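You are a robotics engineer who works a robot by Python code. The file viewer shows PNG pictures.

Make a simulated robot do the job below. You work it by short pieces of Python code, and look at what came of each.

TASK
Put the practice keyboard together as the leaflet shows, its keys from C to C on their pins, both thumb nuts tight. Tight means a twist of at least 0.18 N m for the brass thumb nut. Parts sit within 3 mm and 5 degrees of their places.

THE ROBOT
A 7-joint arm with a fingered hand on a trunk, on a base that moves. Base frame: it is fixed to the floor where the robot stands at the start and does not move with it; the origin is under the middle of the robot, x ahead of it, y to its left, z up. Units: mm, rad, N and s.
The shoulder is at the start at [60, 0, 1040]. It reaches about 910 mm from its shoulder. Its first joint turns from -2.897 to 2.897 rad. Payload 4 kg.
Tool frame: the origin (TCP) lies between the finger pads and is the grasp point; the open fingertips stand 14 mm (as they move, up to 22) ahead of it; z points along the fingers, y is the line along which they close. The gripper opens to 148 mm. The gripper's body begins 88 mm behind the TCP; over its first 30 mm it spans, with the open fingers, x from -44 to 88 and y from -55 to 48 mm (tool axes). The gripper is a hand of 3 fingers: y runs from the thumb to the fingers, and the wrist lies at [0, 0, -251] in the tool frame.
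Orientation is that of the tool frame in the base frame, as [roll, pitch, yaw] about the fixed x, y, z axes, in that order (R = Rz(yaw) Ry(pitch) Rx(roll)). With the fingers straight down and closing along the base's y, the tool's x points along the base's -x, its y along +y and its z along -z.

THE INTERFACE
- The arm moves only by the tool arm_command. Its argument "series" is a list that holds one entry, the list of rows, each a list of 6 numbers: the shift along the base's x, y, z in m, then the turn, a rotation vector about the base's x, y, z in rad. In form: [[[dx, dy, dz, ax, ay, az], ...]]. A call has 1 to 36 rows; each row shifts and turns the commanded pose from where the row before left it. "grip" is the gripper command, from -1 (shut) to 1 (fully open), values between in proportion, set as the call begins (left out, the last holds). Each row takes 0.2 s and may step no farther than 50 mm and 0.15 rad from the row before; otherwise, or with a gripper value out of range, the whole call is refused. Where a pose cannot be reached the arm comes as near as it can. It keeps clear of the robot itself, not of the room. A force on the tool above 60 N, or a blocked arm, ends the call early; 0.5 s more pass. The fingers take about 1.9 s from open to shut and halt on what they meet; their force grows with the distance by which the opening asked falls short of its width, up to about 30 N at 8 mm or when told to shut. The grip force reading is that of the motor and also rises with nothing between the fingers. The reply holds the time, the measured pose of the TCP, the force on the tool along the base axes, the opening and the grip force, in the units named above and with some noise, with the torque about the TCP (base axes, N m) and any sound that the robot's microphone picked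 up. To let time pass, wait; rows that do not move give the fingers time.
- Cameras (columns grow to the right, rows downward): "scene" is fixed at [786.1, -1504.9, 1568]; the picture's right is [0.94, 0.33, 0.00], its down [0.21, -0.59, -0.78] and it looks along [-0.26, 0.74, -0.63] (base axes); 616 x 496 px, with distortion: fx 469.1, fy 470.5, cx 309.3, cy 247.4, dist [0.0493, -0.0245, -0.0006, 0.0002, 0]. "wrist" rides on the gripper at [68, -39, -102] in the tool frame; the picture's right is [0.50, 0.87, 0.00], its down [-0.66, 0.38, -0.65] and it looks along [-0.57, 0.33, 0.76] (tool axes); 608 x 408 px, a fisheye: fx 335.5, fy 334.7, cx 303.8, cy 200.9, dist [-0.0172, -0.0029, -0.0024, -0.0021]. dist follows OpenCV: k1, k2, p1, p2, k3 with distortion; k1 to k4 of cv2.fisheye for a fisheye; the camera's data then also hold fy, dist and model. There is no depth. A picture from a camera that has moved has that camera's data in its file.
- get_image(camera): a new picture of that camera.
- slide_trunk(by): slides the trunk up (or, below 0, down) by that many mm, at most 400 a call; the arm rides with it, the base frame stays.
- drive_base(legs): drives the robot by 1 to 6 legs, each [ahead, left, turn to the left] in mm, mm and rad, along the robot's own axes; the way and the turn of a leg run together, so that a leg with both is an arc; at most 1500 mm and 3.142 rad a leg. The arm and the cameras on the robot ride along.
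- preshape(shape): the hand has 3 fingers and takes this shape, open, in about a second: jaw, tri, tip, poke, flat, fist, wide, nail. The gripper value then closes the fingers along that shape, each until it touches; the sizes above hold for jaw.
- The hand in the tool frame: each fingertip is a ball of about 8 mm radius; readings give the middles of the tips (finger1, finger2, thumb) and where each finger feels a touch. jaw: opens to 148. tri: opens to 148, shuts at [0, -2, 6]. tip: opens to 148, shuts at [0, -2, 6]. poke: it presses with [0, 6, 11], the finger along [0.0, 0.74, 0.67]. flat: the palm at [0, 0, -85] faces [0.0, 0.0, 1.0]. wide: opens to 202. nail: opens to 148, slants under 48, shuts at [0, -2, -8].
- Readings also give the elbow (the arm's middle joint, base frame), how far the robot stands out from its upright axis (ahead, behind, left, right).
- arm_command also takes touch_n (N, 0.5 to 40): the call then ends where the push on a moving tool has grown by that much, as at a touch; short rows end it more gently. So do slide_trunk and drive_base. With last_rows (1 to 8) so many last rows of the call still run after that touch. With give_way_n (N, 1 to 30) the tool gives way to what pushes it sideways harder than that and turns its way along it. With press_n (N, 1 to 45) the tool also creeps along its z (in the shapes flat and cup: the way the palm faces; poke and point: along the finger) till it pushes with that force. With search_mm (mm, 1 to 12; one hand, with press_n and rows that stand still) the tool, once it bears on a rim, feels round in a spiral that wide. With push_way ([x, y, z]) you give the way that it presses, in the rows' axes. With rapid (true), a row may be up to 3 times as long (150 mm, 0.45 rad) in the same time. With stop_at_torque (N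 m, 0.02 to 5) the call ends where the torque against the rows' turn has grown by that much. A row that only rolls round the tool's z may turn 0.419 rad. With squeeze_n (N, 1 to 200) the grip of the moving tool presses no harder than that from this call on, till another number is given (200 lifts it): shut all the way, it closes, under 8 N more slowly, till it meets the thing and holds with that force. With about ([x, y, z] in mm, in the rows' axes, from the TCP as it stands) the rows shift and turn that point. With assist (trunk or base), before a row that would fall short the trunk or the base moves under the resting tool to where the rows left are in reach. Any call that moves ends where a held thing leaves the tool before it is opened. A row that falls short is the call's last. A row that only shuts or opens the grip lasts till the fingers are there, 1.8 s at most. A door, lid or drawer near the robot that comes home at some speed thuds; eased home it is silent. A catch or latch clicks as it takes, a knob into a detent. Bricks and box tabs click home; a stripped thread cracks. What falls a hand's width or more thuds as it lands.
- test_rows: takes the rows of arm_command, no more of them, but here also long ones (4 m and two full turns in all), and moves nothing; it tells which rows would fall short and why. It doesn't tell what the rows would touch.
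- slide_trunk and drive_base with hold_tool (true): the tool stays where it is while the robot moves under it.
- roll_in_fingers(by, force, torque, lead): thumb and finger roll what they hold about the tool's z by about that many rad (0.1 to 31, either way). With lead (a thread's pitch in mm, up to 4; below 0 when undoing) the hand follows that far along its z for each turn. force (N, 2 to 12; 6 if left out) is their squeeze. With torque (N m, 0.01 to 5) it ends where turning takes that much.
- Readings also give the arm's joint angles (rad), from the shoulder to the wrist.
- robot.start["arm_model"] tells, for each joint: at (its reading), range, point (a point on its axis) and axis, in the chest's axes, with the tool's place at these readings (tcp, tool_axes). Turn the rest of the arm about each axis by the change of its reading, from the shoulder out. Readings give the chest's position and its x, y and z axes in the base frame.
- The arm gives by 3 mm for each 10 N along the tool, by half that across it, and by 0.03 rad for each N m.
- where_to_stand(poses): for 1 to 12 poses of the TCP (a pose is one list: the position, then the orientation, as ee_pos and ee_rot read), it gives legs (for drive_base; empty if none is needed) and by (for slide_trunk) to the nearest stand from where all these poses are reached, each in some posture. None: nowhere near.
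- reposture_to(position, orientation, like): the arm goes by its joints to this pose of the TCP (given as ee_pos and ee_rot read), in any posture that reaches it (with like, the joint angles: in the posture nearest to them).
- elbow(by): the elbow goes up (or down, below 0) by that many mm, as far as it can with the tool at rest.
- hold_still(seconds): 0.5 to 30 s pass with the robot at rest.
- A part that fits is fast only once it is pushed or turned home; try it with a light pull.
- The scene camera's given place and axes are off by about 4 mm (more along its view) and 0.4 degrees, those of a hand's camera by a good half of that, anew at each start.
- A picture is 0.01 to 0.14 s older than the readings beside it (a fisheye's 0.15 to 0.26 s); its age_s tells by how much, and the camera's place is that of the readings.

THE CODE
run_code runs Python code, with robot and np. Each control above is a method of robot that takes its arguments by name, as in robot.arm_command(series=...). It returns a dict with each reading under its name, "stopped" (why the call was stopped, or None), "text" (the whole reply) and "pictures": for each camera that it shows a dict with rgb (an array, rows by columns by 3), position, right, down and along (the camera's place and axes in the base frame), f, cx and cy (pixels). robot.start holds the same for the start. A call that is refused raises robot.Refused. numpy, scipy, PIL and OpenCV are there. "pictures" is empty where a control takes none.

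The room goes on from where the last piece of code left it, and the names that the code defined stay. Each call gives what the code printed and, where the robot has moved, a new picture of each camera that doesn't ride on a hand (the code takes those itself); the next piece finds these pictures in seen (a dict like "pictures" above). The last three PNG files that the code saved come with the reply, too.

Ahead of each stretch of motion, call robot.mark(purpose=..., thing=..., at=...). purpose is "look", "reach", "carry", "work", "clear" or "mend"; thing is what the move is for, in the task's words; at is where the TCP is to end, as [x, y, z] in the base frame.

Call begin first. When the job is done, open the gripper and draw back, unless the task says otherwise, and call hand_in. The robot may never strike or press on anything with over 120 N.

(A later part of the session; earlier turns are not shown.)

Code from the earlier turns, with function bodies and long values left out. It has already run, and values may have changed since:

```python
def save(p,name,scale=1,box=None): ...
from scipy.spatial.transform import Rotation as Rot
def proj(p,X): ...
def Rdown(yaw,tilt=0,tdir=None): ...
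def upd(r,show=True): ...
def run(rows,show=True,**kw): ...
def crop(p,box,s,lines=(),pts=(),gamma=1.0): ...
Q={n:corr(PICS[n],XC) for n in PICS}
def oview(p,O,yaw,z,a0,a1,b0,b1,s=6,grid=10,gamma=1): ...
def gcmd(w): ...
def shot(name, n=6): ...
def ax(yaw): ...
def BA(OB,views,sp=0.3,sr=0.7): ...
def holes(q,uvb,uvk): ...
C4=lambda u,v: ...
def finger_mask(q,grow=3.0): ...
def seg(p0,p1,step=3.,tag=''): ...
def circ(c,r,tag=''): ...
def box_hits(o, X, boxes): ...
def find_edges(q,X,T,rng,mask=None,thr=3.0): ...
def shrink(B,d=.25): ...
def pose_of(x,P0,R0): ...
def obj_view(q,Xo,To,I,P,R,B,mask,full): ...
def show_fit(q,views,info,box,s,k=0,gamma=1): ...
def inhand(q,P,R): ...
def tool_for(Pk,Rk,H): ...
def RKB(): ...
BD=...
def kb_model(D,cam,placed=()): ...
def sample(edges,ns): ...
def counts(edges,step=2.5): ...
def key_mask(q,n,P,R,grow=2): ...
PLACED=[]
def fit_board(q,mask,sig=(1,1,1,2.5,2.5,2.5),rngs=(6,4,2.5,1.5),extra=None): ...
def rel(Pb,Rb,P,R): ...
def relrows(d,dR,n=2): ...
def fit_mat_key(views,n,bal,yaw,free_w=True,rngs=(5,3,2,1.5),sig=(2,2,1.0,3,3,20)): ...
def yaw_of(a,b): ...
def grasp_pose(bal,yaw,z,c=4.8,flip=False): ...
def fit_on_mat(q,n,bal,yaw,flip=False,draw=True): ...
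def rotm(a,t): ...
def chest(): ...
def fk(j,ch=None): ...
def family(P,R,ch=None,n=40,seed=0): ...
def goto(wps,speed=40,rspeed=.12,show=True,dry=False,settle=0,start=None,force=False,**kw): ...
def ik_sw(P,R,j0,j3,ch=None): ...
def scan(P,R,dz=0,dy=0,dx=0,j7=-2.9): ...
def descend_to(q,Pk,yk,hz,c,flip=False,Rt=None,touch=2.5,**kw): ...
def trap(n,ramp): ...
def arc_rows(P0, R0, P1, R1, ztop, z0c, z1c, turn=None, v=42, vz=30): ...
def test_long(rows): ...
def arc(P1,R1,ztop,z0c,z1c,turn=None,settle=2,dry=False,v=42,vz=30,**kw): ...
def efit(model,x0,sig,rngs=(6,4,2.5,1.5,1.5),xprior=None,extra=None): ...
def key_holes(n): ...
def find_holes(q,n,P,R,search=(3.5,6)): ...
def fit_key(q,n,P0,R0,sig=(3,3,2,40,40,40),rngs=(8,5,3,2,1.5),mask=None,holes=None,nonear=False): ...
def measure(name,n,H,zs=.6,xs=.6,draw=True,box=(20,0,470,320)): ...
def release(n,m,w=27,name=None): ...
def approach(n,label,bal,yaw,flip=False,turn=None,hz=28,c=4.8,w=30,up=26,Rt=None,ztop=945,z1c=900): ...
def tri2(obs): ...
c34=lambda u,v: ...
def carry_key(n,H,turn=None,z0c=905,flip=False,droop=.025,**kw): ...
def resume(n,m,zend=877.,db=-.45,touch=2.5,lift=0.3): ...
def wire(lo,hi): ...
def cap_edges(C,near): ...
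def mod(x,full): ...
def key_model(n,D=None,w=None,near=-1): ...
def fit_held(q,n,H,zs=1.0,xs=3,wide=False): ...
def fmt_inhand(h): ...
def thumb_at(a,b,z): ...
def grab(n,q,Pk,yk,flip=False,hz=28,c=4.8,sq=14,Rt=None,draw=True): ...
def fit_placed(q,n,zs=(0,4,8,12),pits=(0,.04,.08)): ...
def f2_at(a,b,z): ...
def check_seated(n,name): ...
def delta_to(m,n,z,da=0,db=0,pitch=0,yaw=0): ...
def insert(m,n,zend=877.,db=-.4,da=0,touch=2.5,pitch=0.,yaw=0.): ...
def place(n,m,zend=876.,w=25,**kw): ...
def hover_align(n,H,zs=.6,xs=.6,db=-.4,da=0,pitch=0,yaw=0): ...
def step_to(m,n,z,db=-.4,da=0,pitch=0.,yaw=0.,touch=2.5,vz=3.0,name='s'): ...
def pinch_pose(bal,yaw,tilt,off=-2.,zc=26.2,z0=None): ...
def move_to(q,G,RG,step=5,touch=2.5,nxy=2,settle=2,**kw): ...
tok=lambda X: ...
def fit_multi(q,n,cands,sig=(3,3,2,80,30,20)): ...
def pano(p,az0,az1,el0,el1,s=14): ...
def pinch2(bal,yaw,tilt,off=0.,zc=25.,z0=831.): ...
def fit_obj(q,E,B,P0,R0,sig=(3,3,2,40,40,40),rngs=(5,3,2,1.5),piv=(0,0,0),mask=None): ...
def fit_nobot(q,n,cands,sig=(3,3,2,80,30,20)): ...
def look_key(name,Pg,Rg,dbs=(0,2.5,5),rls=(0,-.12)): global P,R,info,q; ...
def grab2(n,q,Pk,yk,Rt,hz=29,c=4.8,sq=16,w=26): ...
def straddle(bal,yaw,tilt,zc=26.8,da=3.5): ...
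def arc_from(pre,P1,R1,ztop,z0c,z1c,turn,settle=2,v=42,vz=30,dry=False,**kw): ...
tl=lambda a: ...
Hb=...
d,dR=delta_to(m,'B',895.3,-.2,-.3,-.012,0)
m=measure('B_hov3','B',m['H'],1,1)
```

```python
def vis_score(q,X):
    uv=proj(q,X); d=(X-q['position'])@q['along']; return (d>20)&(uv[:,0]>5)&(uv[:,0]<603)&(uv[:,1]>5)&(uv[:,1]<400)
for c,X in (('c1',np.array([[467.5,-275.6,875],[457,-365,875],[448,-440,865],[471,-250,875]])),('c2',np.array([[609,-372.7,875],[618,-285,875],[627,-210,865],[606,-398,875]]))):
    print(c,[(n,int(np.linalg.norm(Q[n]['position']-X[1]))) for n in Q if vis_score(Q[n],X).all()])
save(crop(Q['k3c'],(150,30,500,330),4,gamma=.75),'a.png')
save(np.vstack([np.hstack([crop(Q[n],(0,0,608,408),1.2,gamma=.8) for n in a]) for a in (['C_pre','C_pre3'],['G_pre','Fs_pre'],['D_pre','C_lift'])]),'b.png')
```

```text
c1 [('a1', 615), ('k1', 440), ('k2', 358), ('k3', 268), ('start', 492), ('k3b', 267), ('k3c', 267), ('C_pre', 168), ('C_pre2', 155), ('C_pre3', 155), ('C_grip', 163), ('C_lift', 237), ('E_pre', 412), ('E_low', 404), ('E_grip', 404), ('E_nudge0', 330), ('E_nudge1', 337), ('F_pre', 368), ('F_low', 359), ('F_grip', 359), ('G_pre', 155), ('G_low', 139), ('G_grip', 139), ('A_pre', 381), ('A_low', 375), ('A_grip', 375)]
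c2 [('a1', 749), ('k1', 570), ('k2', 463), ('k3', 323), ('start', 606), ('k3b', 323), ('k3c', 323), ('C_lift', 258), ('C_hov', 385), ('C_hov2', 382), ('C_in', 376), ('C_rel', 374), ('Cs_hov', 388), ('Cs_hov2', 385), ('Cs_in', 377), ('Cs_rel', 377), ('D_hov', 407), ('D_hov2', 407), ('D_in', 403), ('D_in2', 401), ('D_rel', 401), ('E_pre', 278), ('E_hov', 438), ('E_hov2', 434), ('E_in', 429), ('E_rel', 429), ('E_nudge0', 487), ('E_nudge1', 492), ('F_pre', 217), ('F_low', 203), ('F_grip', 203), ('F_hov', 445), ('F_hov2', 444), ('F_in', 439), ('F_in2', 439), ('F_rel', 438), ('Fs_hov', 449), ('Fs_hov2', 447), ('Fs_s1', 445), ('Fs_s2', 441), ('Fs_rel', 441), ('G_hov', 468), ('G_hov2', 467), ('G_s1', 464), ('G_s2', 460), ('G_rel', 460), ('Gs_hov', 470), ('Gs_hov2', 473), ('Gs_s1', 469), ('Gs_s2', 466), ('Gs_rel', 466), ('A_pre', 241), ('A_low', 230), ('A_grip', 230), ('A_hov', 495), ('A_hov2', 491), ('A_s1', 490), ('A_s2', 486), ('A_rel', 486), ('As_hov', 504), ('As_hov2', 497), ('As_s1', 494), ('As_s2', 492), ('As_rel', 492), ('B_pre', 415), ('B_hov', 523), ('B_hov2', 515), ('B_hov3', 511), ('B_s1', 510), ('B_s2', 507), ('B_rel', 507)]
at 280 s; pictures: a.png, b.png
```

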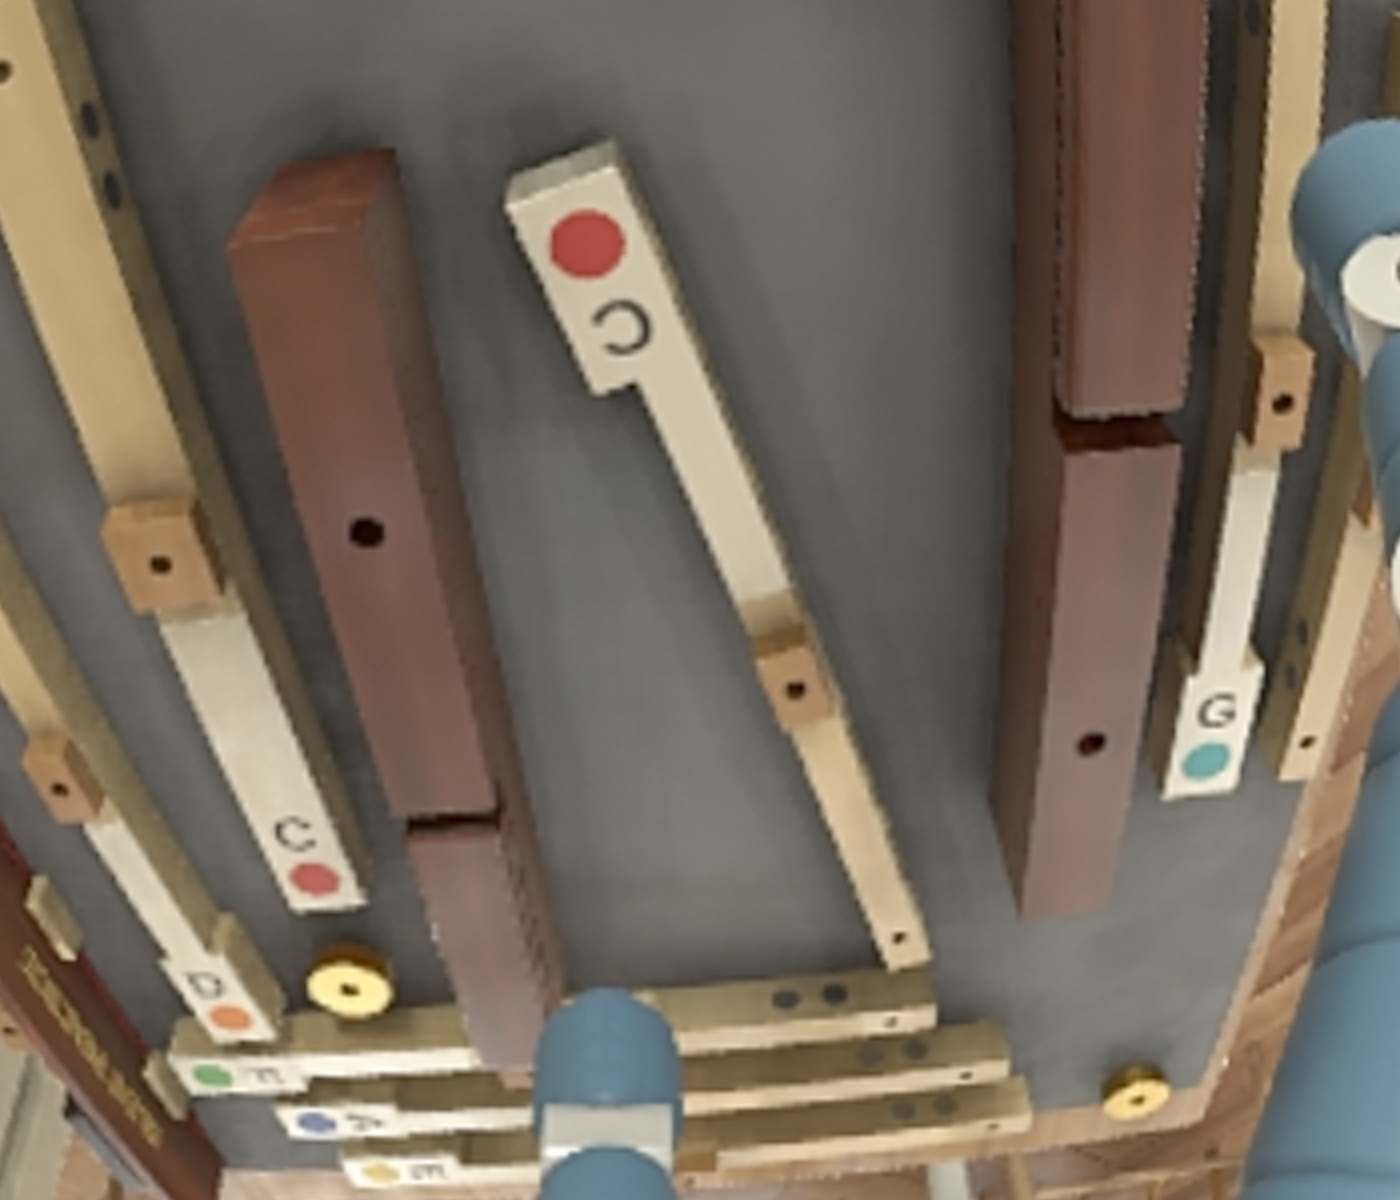

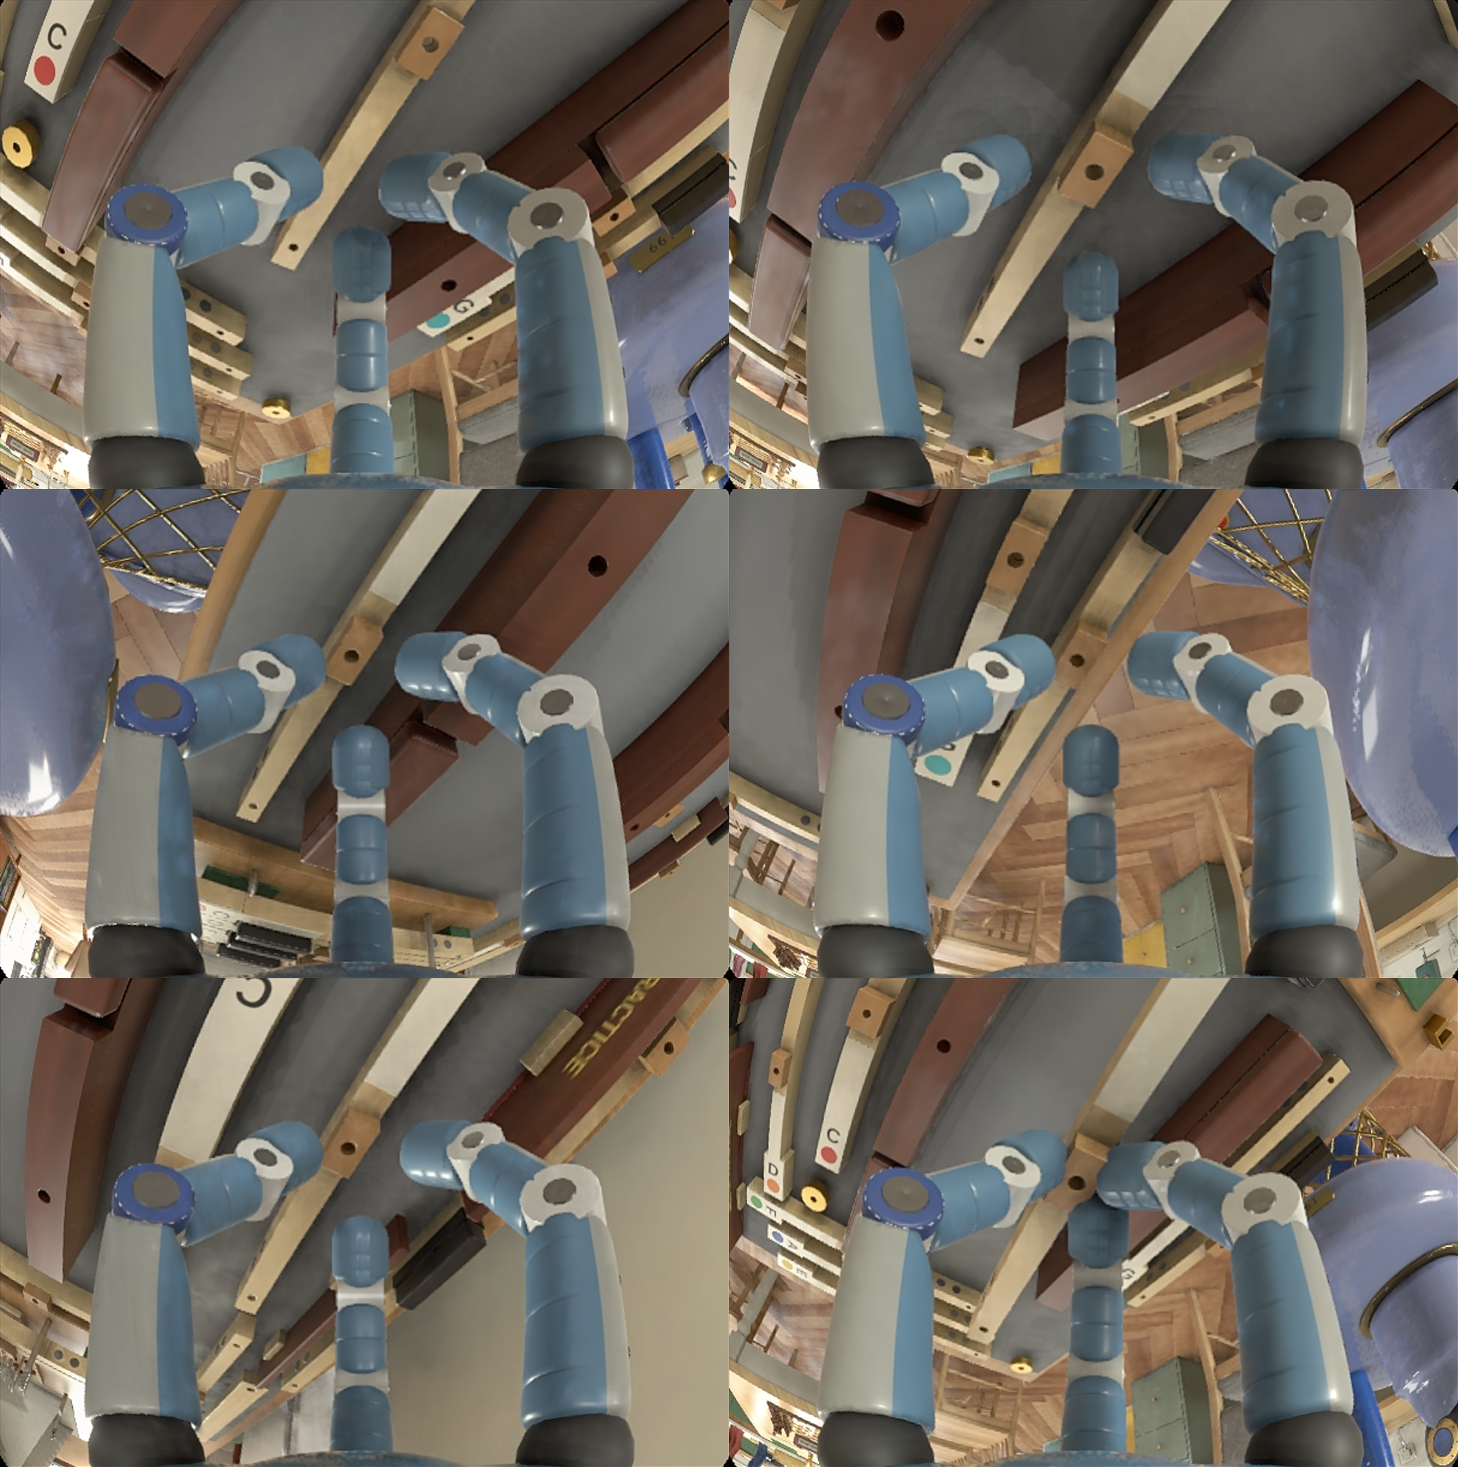

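```python
c2=np.array([609,-372.7]); yc2=-1.672; c1=np.array([467.5,-275.6]); yc1=1.455
ims=[oview(Q[n],c2,yc2,875,-220,100,-30,30,s=4.4,grid=10,gamma=.6) for n in ('k3c','D_high','D_pre','C_pre','C_lift')]
save(np.vstack(ims),'a.png')
ims=[oview(Q[n],c1,yc1,875,-220,100,-30,30,s=4.4,grid=10,gamma=.6) for n in ('k3c','G_pre','Fs_pre','C_pre','C_lift')]
save(np.vstack(ims),'b.png')
```

```text
at 280 s; pictures: a.png, b.png
```

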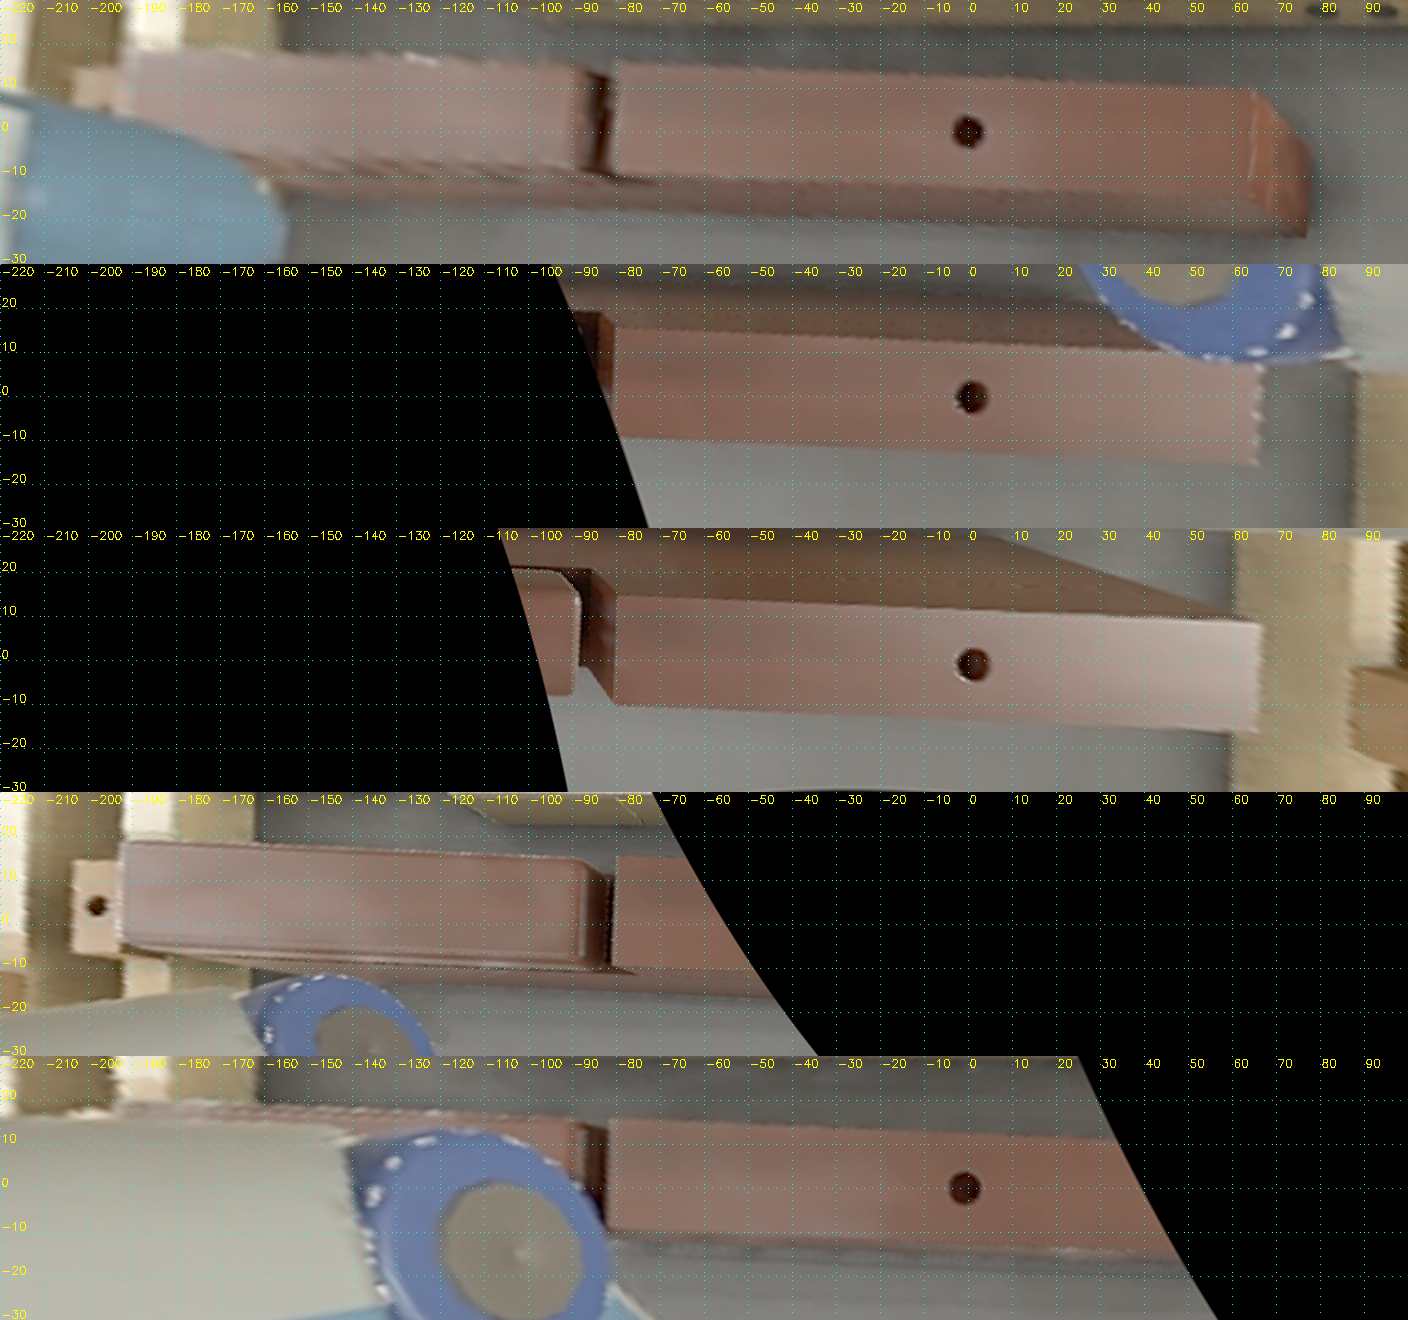

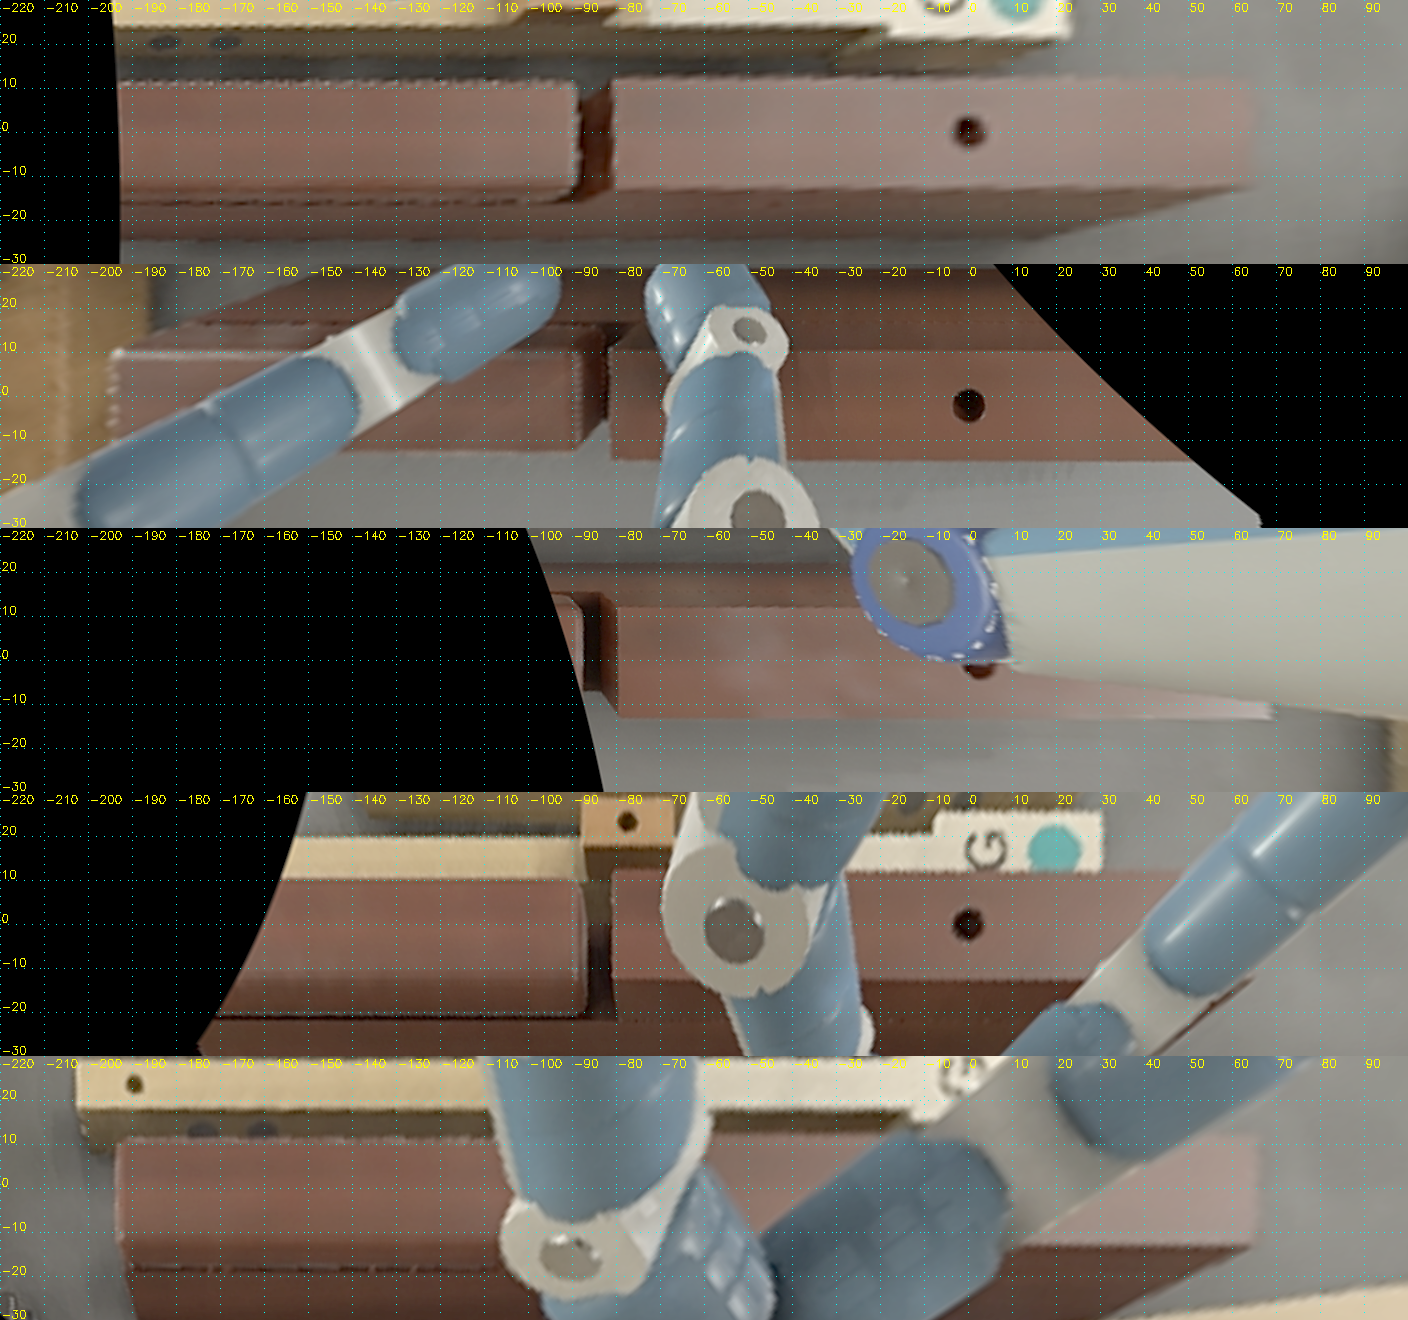

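```python
CD=dict(w=25.,h=44.,aB=65.,aF=-195.,s1=-81.,s0=-88.,r=3.6,hs=32.)
def cheek_model(D=None):
    D=D or CD; w=D['w']/2; h,aB,aF,s1,s0,hs=D['h'],D['aB'],D['aF'],D['s1'],D['s0'],D['hs']; E=[]
    for s in (-1,1):
        E+=[seg((s1,s*w,h),(aB,s*w,h),tag='top'),seg((aF,s*w,0),(aB,s*w,0),tag='bot'),seg((aB,s*w,0),(aB,s*w,h),tag='vb'),seg((aF,s*w,0),(aF,s*w,hs),tag='vf'),seg((s1,s*w,hs),(s1,s*w,h),tag='vs'),seg((aF+3,s*w,hs),(s1,s*w,hs),tag='seam')]
    E+=[seg((s1,-w,h),(s1,w,h),tag='btnend'),seg((aB,-w,h),(aB,w,h),tag='end'),seg((aB,-w,0),(aB,w,0),tag='endb'),seg((aF,-w,0),(aF,w,0),tag='endf'),circ((0,0,h),D['r'],'h1')]
    B=[((aF,-w,0),(aB,w,hs)),((s1,-w,hs),(aB,w,h)),((aF,-w,hs),(s0,w,h-1))]
    return E,B
def multi_fit(model,D0,keys,objs,dsig,rngs=(5,3,2,1.5,1.5),z0=831.,csig=.8,masks=None):
    # objs: list of (xy,yaw,[picture names]); lying flat at z0
    E0,_=model(D0); ns=counts(E0); views=[(k,n) for k,o in enumerate(objs) for n in o[2]]; names=sorted(set(n for k,n in views))
    M={n:(finger_mask(Q[n],1.) if 'tips' in Q[n] else None) for n in names}
    if masks: M.update(masks)
    nd=len(keys); no=3*len(objs)
    def un(x):
        D=dict(D0); D.update({k:D0[k]+x[i] for i,k in enumerate(keys)})
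        return D,[(np.r_[o[0]+x[nd+3*k:nd+3*k+2],z0],Rot.from_euler('z',o[1]+x[nd+3*k+2]/1000)) for k,o in enumerate(objs)],{n:x[nd+no+3*i:nd+no+3*i+3] for i,n in enumerate(names)}
    def mod(x,full):
        D,ps,off=un(x); E,B=model(D); Xo,To,I=sample(E,ns)
        return [obj_view(Q[n],Xo,To,I,ps[k][0]+off[n],ps[k][1],B,M[n],full) for k,n in views]
    x,info=efit(mod,np.zeros(nd+no+3*len(names)),list(dsig)+[3,3,20]*len(objs)+[csig]*3*len(names),rngs); info['views']=mod(x,True); info['names']=views
    D,ps,off=un(x); return D,ps,off,info
for n in ('k3c','k2'):
    print(n,[k for k in Q[n]])
D,ps,off,info=multi_fit(cheek_model,CD,['w','h','aB','aF','s1','r','hs'],[(c2,yc2-.035,['k3c','D_high','D_pre','C_pre','C_pre3','F_pre','A_pre','B_pre']),(c1,yc1,['k3c','G_pre','Fs_pre','C_pre','C_pre3','A_pre'])],[1,2,2,2,2,.5,3])
print({k:round(v,2) for k,v in D.items()},[(p[0],p[1].as_euler('xyz')[2]) for p in ps],off,info['inl'],info['sd'][:7])
save(np.vstack([np.hstack([show_fit(Q[info['names'][k][1]],info['views'],info,(0,0,608,408),1.25,k=k,gamma=.7) for k in a]) for a in ((0,2),(4,7),(9,11))]),'a.png')
```

```text
k3c ['position', 'right', 'down', 'along', 'f', 'cx', 'cy', 'fy', 'dist', 'model', 'age_s', 'rgb', 'reads', 'sm']
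k2 ['position', 'right', 'down', 'along', 'f', 'cx', 'cy', 'fy', 'dist', 'model', 'age_s', 'rgb', 'reads', 'sm']
{'w': np.float64(24.95), 'h': np.float64(44.07), 'aB': np.float64(64.67), 'aF': np.float64(-195.15), 's1': np.float64(-81.14), 's0': -88.0, 'r': np.float64(3.62), 'hs': np.float64(32.18)} [(array([ 609.09, -372.89,  831.  ]), np.float64(-1.7154107788143496)), (array([ 467.84, -275.38,  831.  ]), np.float64(1.4537961837383806))] {'A_pre': array([-0.76, -0.17, -0.35]), 'B_pre': array([0.14, 0.32, 0.64]), 'C_pre': array([-0.36, -0.09, -0.25]), 'C_pre3': array([0.32, 0.02, 0.21]), 'D_high': array([-0.13, -0.05,  0.74]), 'D_pre': array([-0.84, -0.16,  0.53]), 'F_pre': array([ 0.63, -0.49,  0.91]), 'Fs_pre': array([0.03, 0.89, 0.81]), 'G_pre': array([ 1.15, -0.39,  0.87]), 'k3c': array([-0.13,  0.12, -0.03])} 0.8454904779015451 [0.04 0.07 0.17 0.27 0.12 0.04 0.08]
at 280 s; pictures: a.png
```

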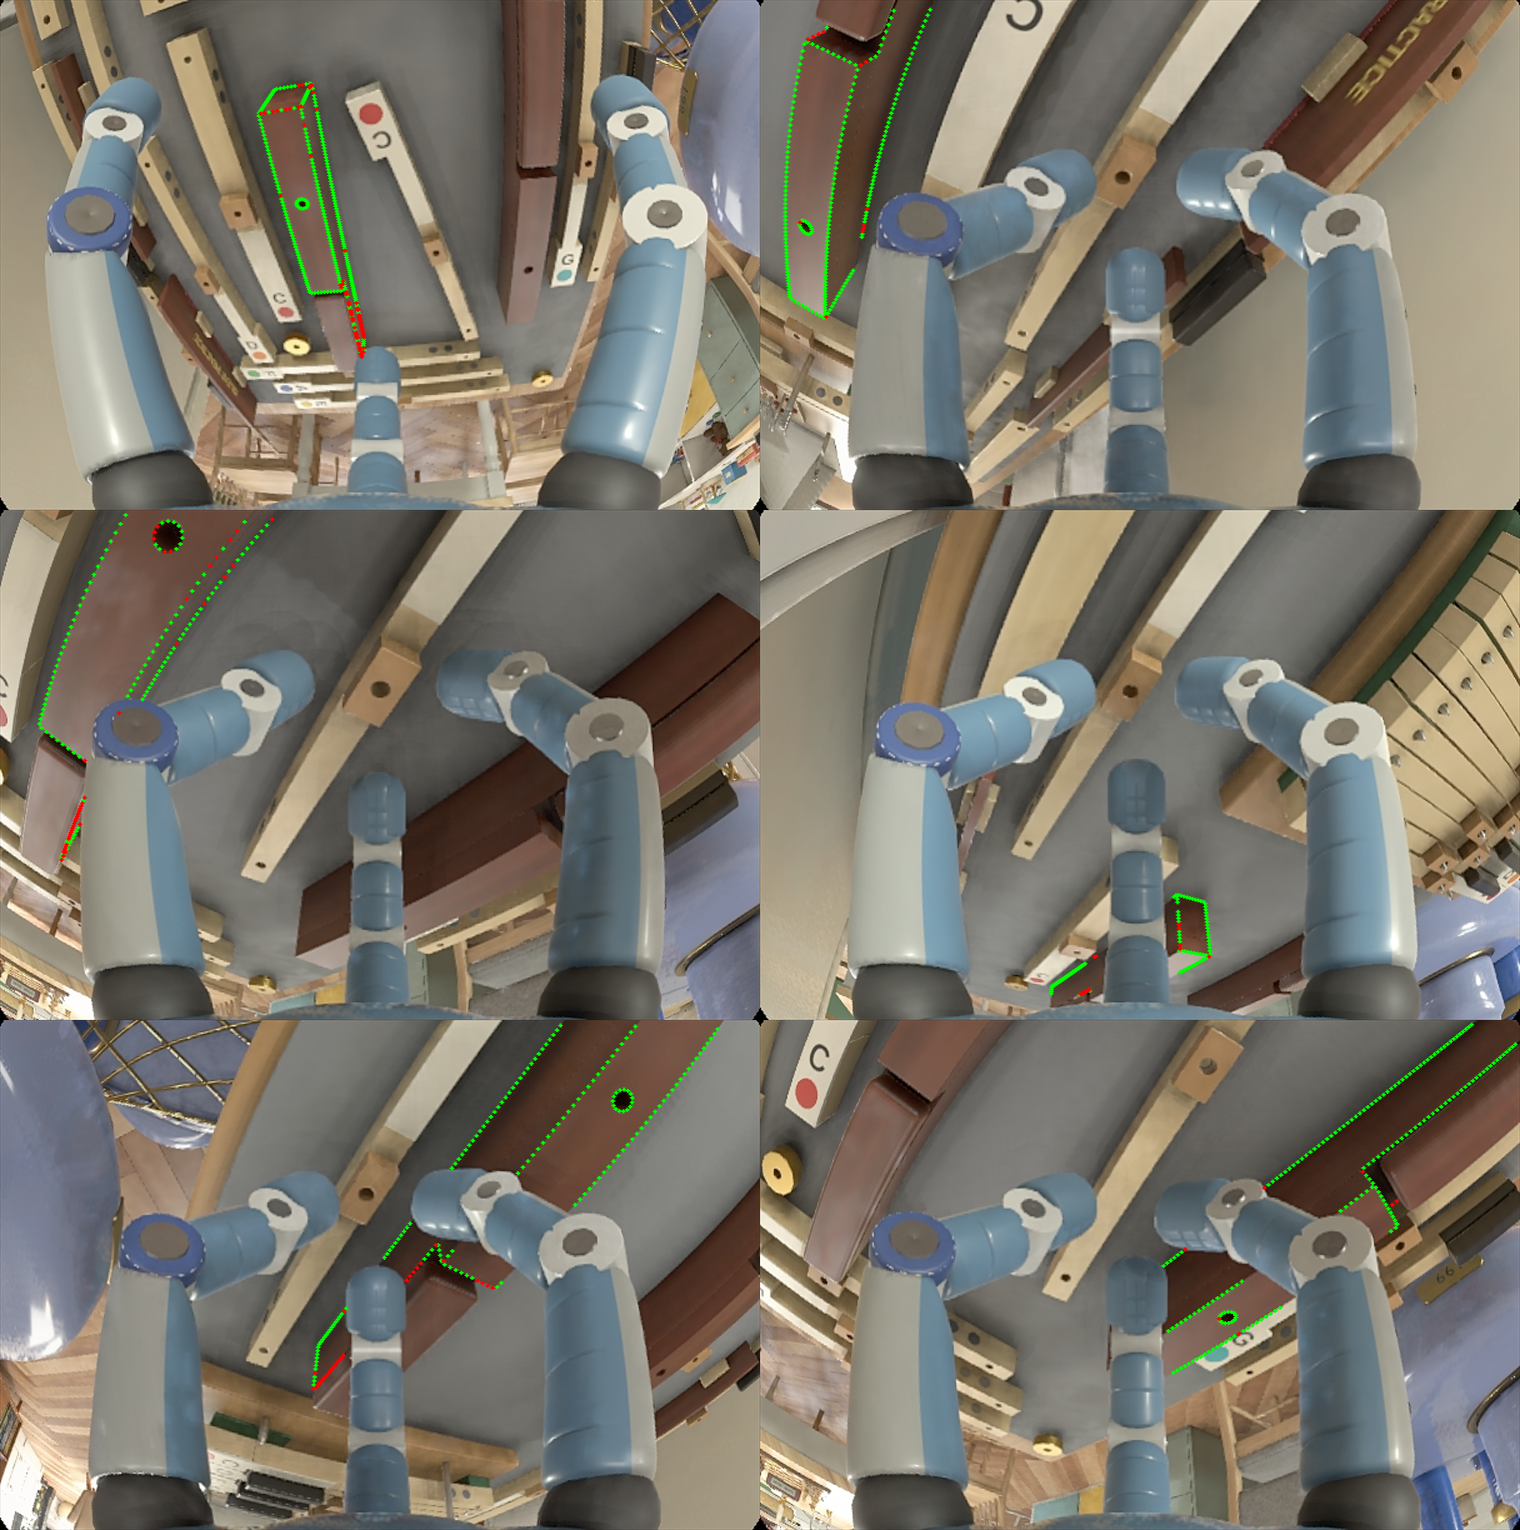

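```python
CD.update(w=25.,h=44.,aB=65.,aF=-195.,s1=-81.,r=3.6,hs=32.); CH={'c2':(ps[0][0],-1.7154),'c1':(ps[1][0],1.4538)}
balC=np.array([664.6,-367.4]); yC=-1.672
def c2_pose(bal,yaw,z0=831.):
    R=Rdown(yaw,.12,yaw-np.pi/2); ea,eb=ax(yaw)
    return np.r_[bal[:2],z0+19.3]-21.3*eb+1*ea-R.apply([0,-29,6]),R
G,RG=c2_pose(balC,yC); print(G)
robot.mark(purpose='reach',thing='the high C key',at=G.tolist())
arc(G+[0,0,32],RG,948,935,918,-1.55,grip=gcmd(42))
q=shot('C2_pre'); Pk,yk,info=fit_on_mat(q,'C2',balC,yC); P,R=Pk,Rot.from_euler('z',yk); print('tips',tok(q['tips']))
```

```text
[ 672.67 -369.22  852.79]
{'t': 283.9, 'stopped': None, 'ee_pos': [673.4, -370.0, 882.6], 'ee_rot': [-3.024, 0.006, 1.466], 'wrist_force': [-0.4, 0.4, 0.7], 'moment': [0.0, -0.03, 0.02], 'width': 42.8, 'gripper_force': 0.2}
rows 20 err [ 0.69 -0.73 -1.55] [-6.9 -0.6 -3. ] j [0.258, 0.871, 0.63, 1.272, -0.471, 1.271, 0.382] tips [[25.3, 14.6, 6.5], [-25.5, 13.4, 5.7], [0.5, -29.2, 6.0]] None
C2 on mat [ 665.11 -367.29  831.05] yaw -1.676 moved [0.51 0.11 0.05] inl 0.74/251 score 171
tips [[-23.5  22.2  43.8]
 [ 27.3  21.2  45.1]
 [  1.3 -21.2  49.7]]
at 284 s; pictures: scene, m.png
```

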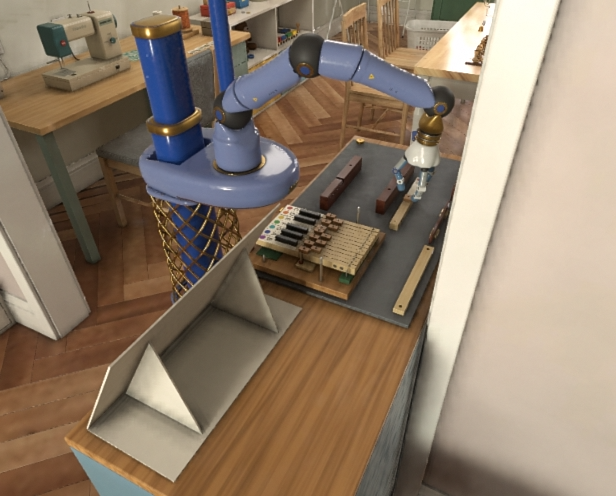

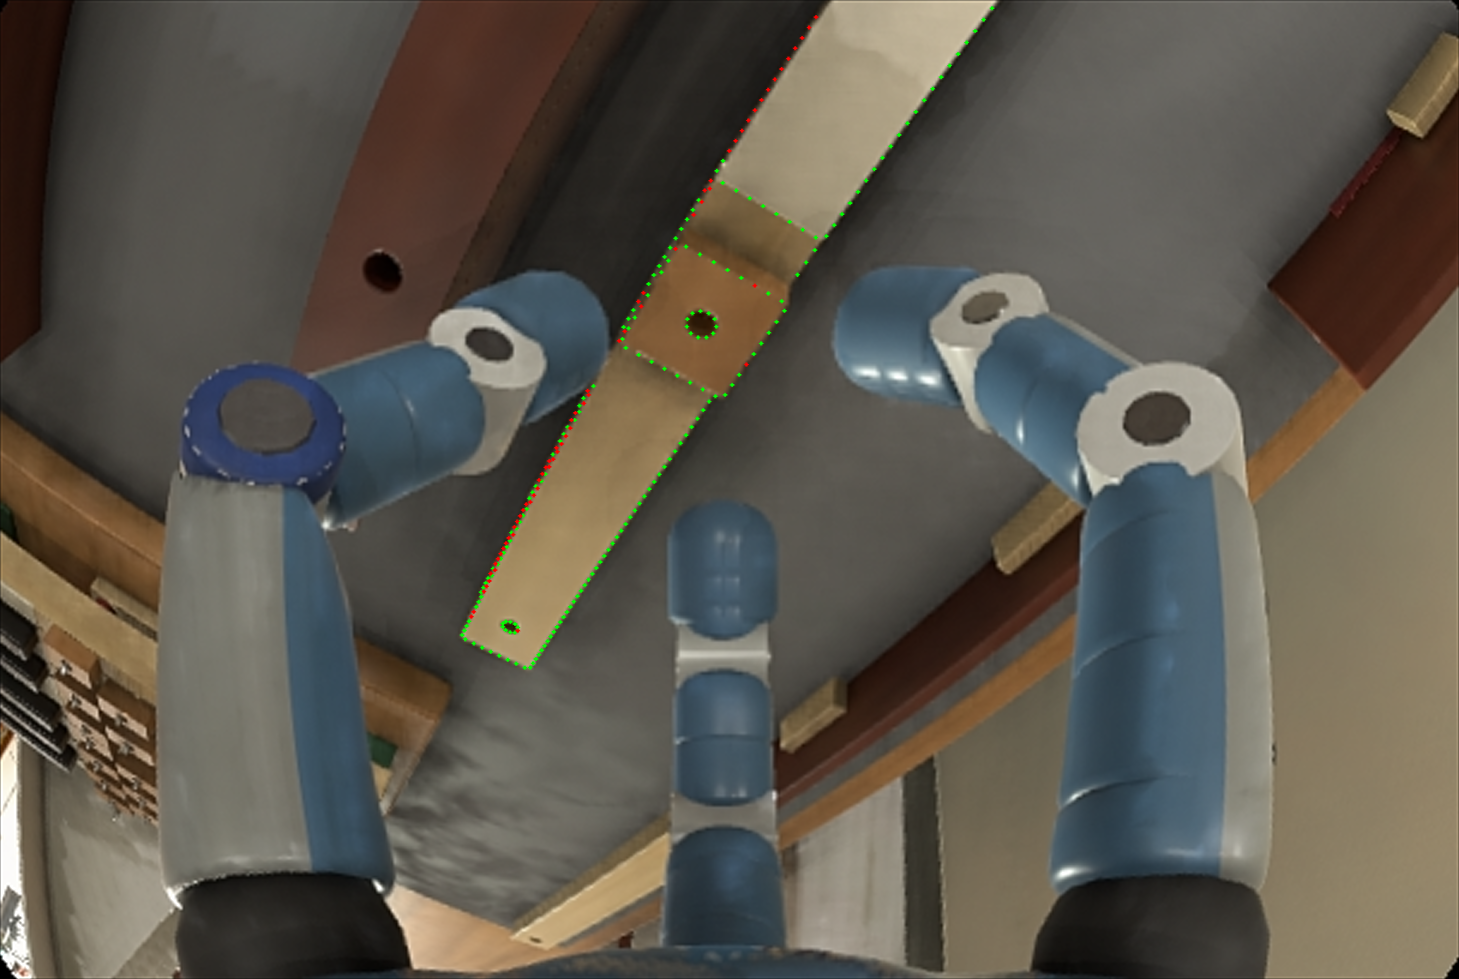

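```python
G,RG=c2_pose(Pk,yk,Pk[2]); r=move_to(q,G,RG,touch=2.5)
q=shot('C2_low'); P,R,info=fit_nobot(q,'C2',[(Pk,Rot.from_euler('z',yk))],sig=(3,3,.8,3,3,20)); print(P-Pk,info['inl'],info['score']); tp=tok(q['tips']); print('tips',tp)
H0=inhand(q,P,R); print(fmt_inhand(H0))
assert not r['stopped'] and 12<tp[:2,2].mean()<17 and abs(tp[2,0])<4
r=upd(robot.arm_command(series=[[[0]*6]],grip=-1,squeeze_n=14)); print(r['fingertips'],r.get('touch'))
q=shot('C2_grip'); ea,eb=ax(yk)
P,R,info=fit_nobot(q,'C2',[(P+db*eb+[0,0,dz],R*Rot.from_rotvec([rl,0,0])) for db in (-2,0,2) for dz in (0,2) for rl in (0,.07)],sig=(2,3,2,50,20,20))
H=inhand(q,P,R); print(fmt_inhand(H),info['inl'],info['score'],'tips',tok(q['tips']))
save(show_fit(q,info['views'],info,(130,0,480,310),3),'m.png')
```

```text
{'t': 286.1, 'stopped': None, 'ee_pos': [673.0, -369.1, 854.9], 'ee_rot': [-3.02, -0.002, 1.464], 'wrist_force': [0.7, 0.1, -0.5], 'moment': [0.03, 0.01, -0.03], 'width': 42.8, 'gripper_force': 0.0}
[-0.13, 0.1, 0.27] [[25.3, 14.6, 6.5], [-25.5, 13.4, 5.7], [0.5, -29.2, 6.0]] None
[ 0.29 -0.54  1.45] 0.8700564971751412 154.05686620676124
tips [[-25.   21.5  13.7]
 [ 25.8  20.5  14.5]
 [ -0.1 -21.8  19.5]]
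in hand [ 0.29 -5.16 22.67] rot(mrad) [122.   -3.1  -2.1]
{'t': 287.2, 'stopped': None, 'ee_pos': [673.1, -369.1, 855.0], 'ee_rot': [-3.02, -0.002, 1.464], 'wrist_force': [0.7, 0.8, 0.1], 'moment': [0.0, 0.01, -0.01], 'width': 26.3, 'gripper_force': 0.0}
[[14.0, 9.2, 5.9], [-15.2, 9.3, 6.4], [-0.2, -27.0, 6.0]] [[13.6, 1.8, 7.7], [-16.0, 1.8, 7.5], [0.0, -21.2, 5.1]]
in hand [ 1.33 -6.32 22.29] rot(mrad) [122.2   2.2   5.1] 0.8848484848484849 152.0329571368656 tips [[-12.6  17.5  14.3]
 [ 16.6  17.4  13.9]
 [  1.4 -18.6  18.7]]
at 287 s; pictures: scene, m.png
```

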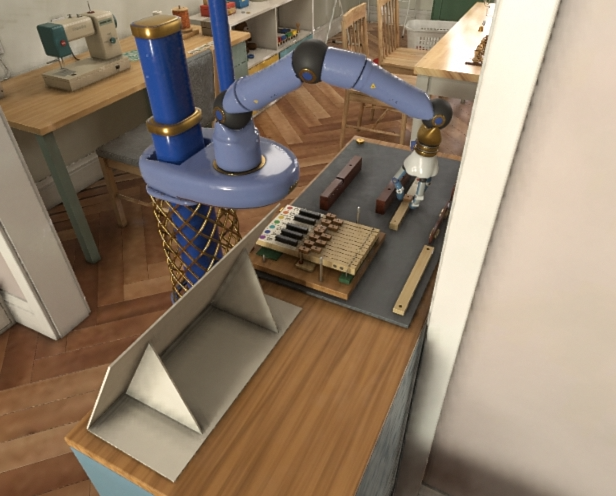

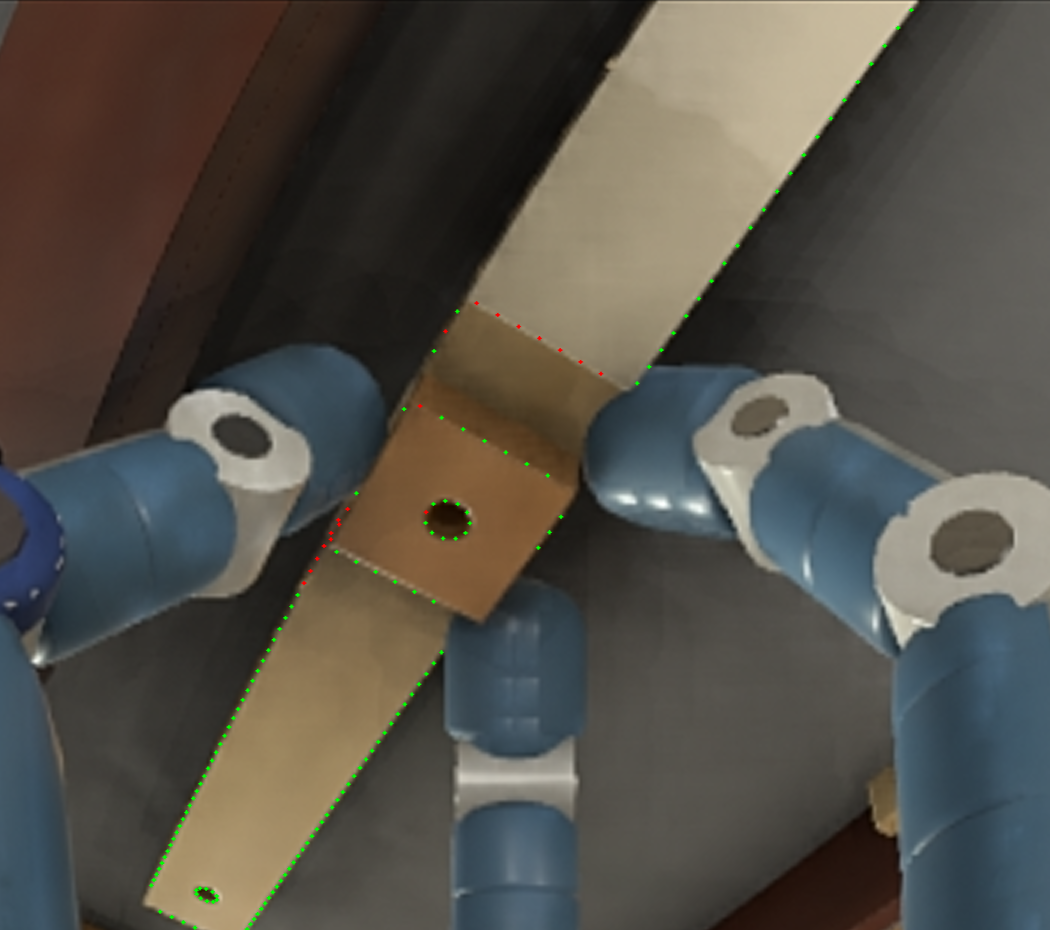

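```python
r=upd(robot.hold_still(seconds=.8)); print(r['fingertips'],r.get('touch'))
q=shot('C2_grip2')
P,R,info=fit_nobot(q,'C2',[(P+db*eb+[0,0,dz],R*Rot.from_rotvec([rl,0,dy])) for db in (-2,0,2) for dz in (0,2) for rl in (0,.07) for dy in (0,.02)],sig=(2,3,2,50,20,20))
H=inhand(q,P,R); print(fmt_inhand(H),info['inl'],info['score'],'tips',tok(q['tips']))
save(show_fit(q,info['views'],info,(130,0,480,310),3),'m.png'); print(BD)
```

```text
{'t': 288.0, 'stopped': None, 'ee_pos': [673.0, -369.1, 855.0], 'ee_rot': [-3.02, -0.002, 1.464], 'wrist_force': [-0.2, -0.1, -0.4], 'moment': [-0.02, -0.01, 0.03], 'width': 23.1, 'gripper_force': 14.5}
[[13.9, 7.7, 5.2], [-6.1, 7.9, 7.6], [-0.1, -28.1, 5.6]] [None, [-6.2, 0.4, 8.2], [-0.6, -22.3, 6.4]]
in hand [ 2.24 -8.49 22.54] rot(mrad) [120.8   2.9  11.7] 0.8924050632911392 151.77339019384837 tips [[-11.5  18.3  15.2]
 [  8.5  18.   12.9]
 [  2.1 -17.4  19.2]]
{'zb': 848.4422297579728, 'zf': 851.990817726155, 'zr': 857.4235637274909, 'zw': 860.0, 'zk': 859.8141870060447, 'fa0': -118.49871070931916, 'fa1': -60.0706374653475, 'ra0': -9.228061300947477, 'ra1': 33.28070184012692, 'ka0': 102.24419101152034, 'ka1': 127.89834290853013, 'bl': 6.939644045238685, 'br': -180.8834812379335, 'BL': 38.18998841318035, 'BR': -211.92272982641407, 'Ba0': -150.3838674343642, 'Ba1': 137.0381059435024, 'rw': 5.628504377871992, 'rp': 1.6520680566612775, 'ztip': 892.5, 'zktip': 883.0}
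at 288 s; pictures: scene, m.png
```

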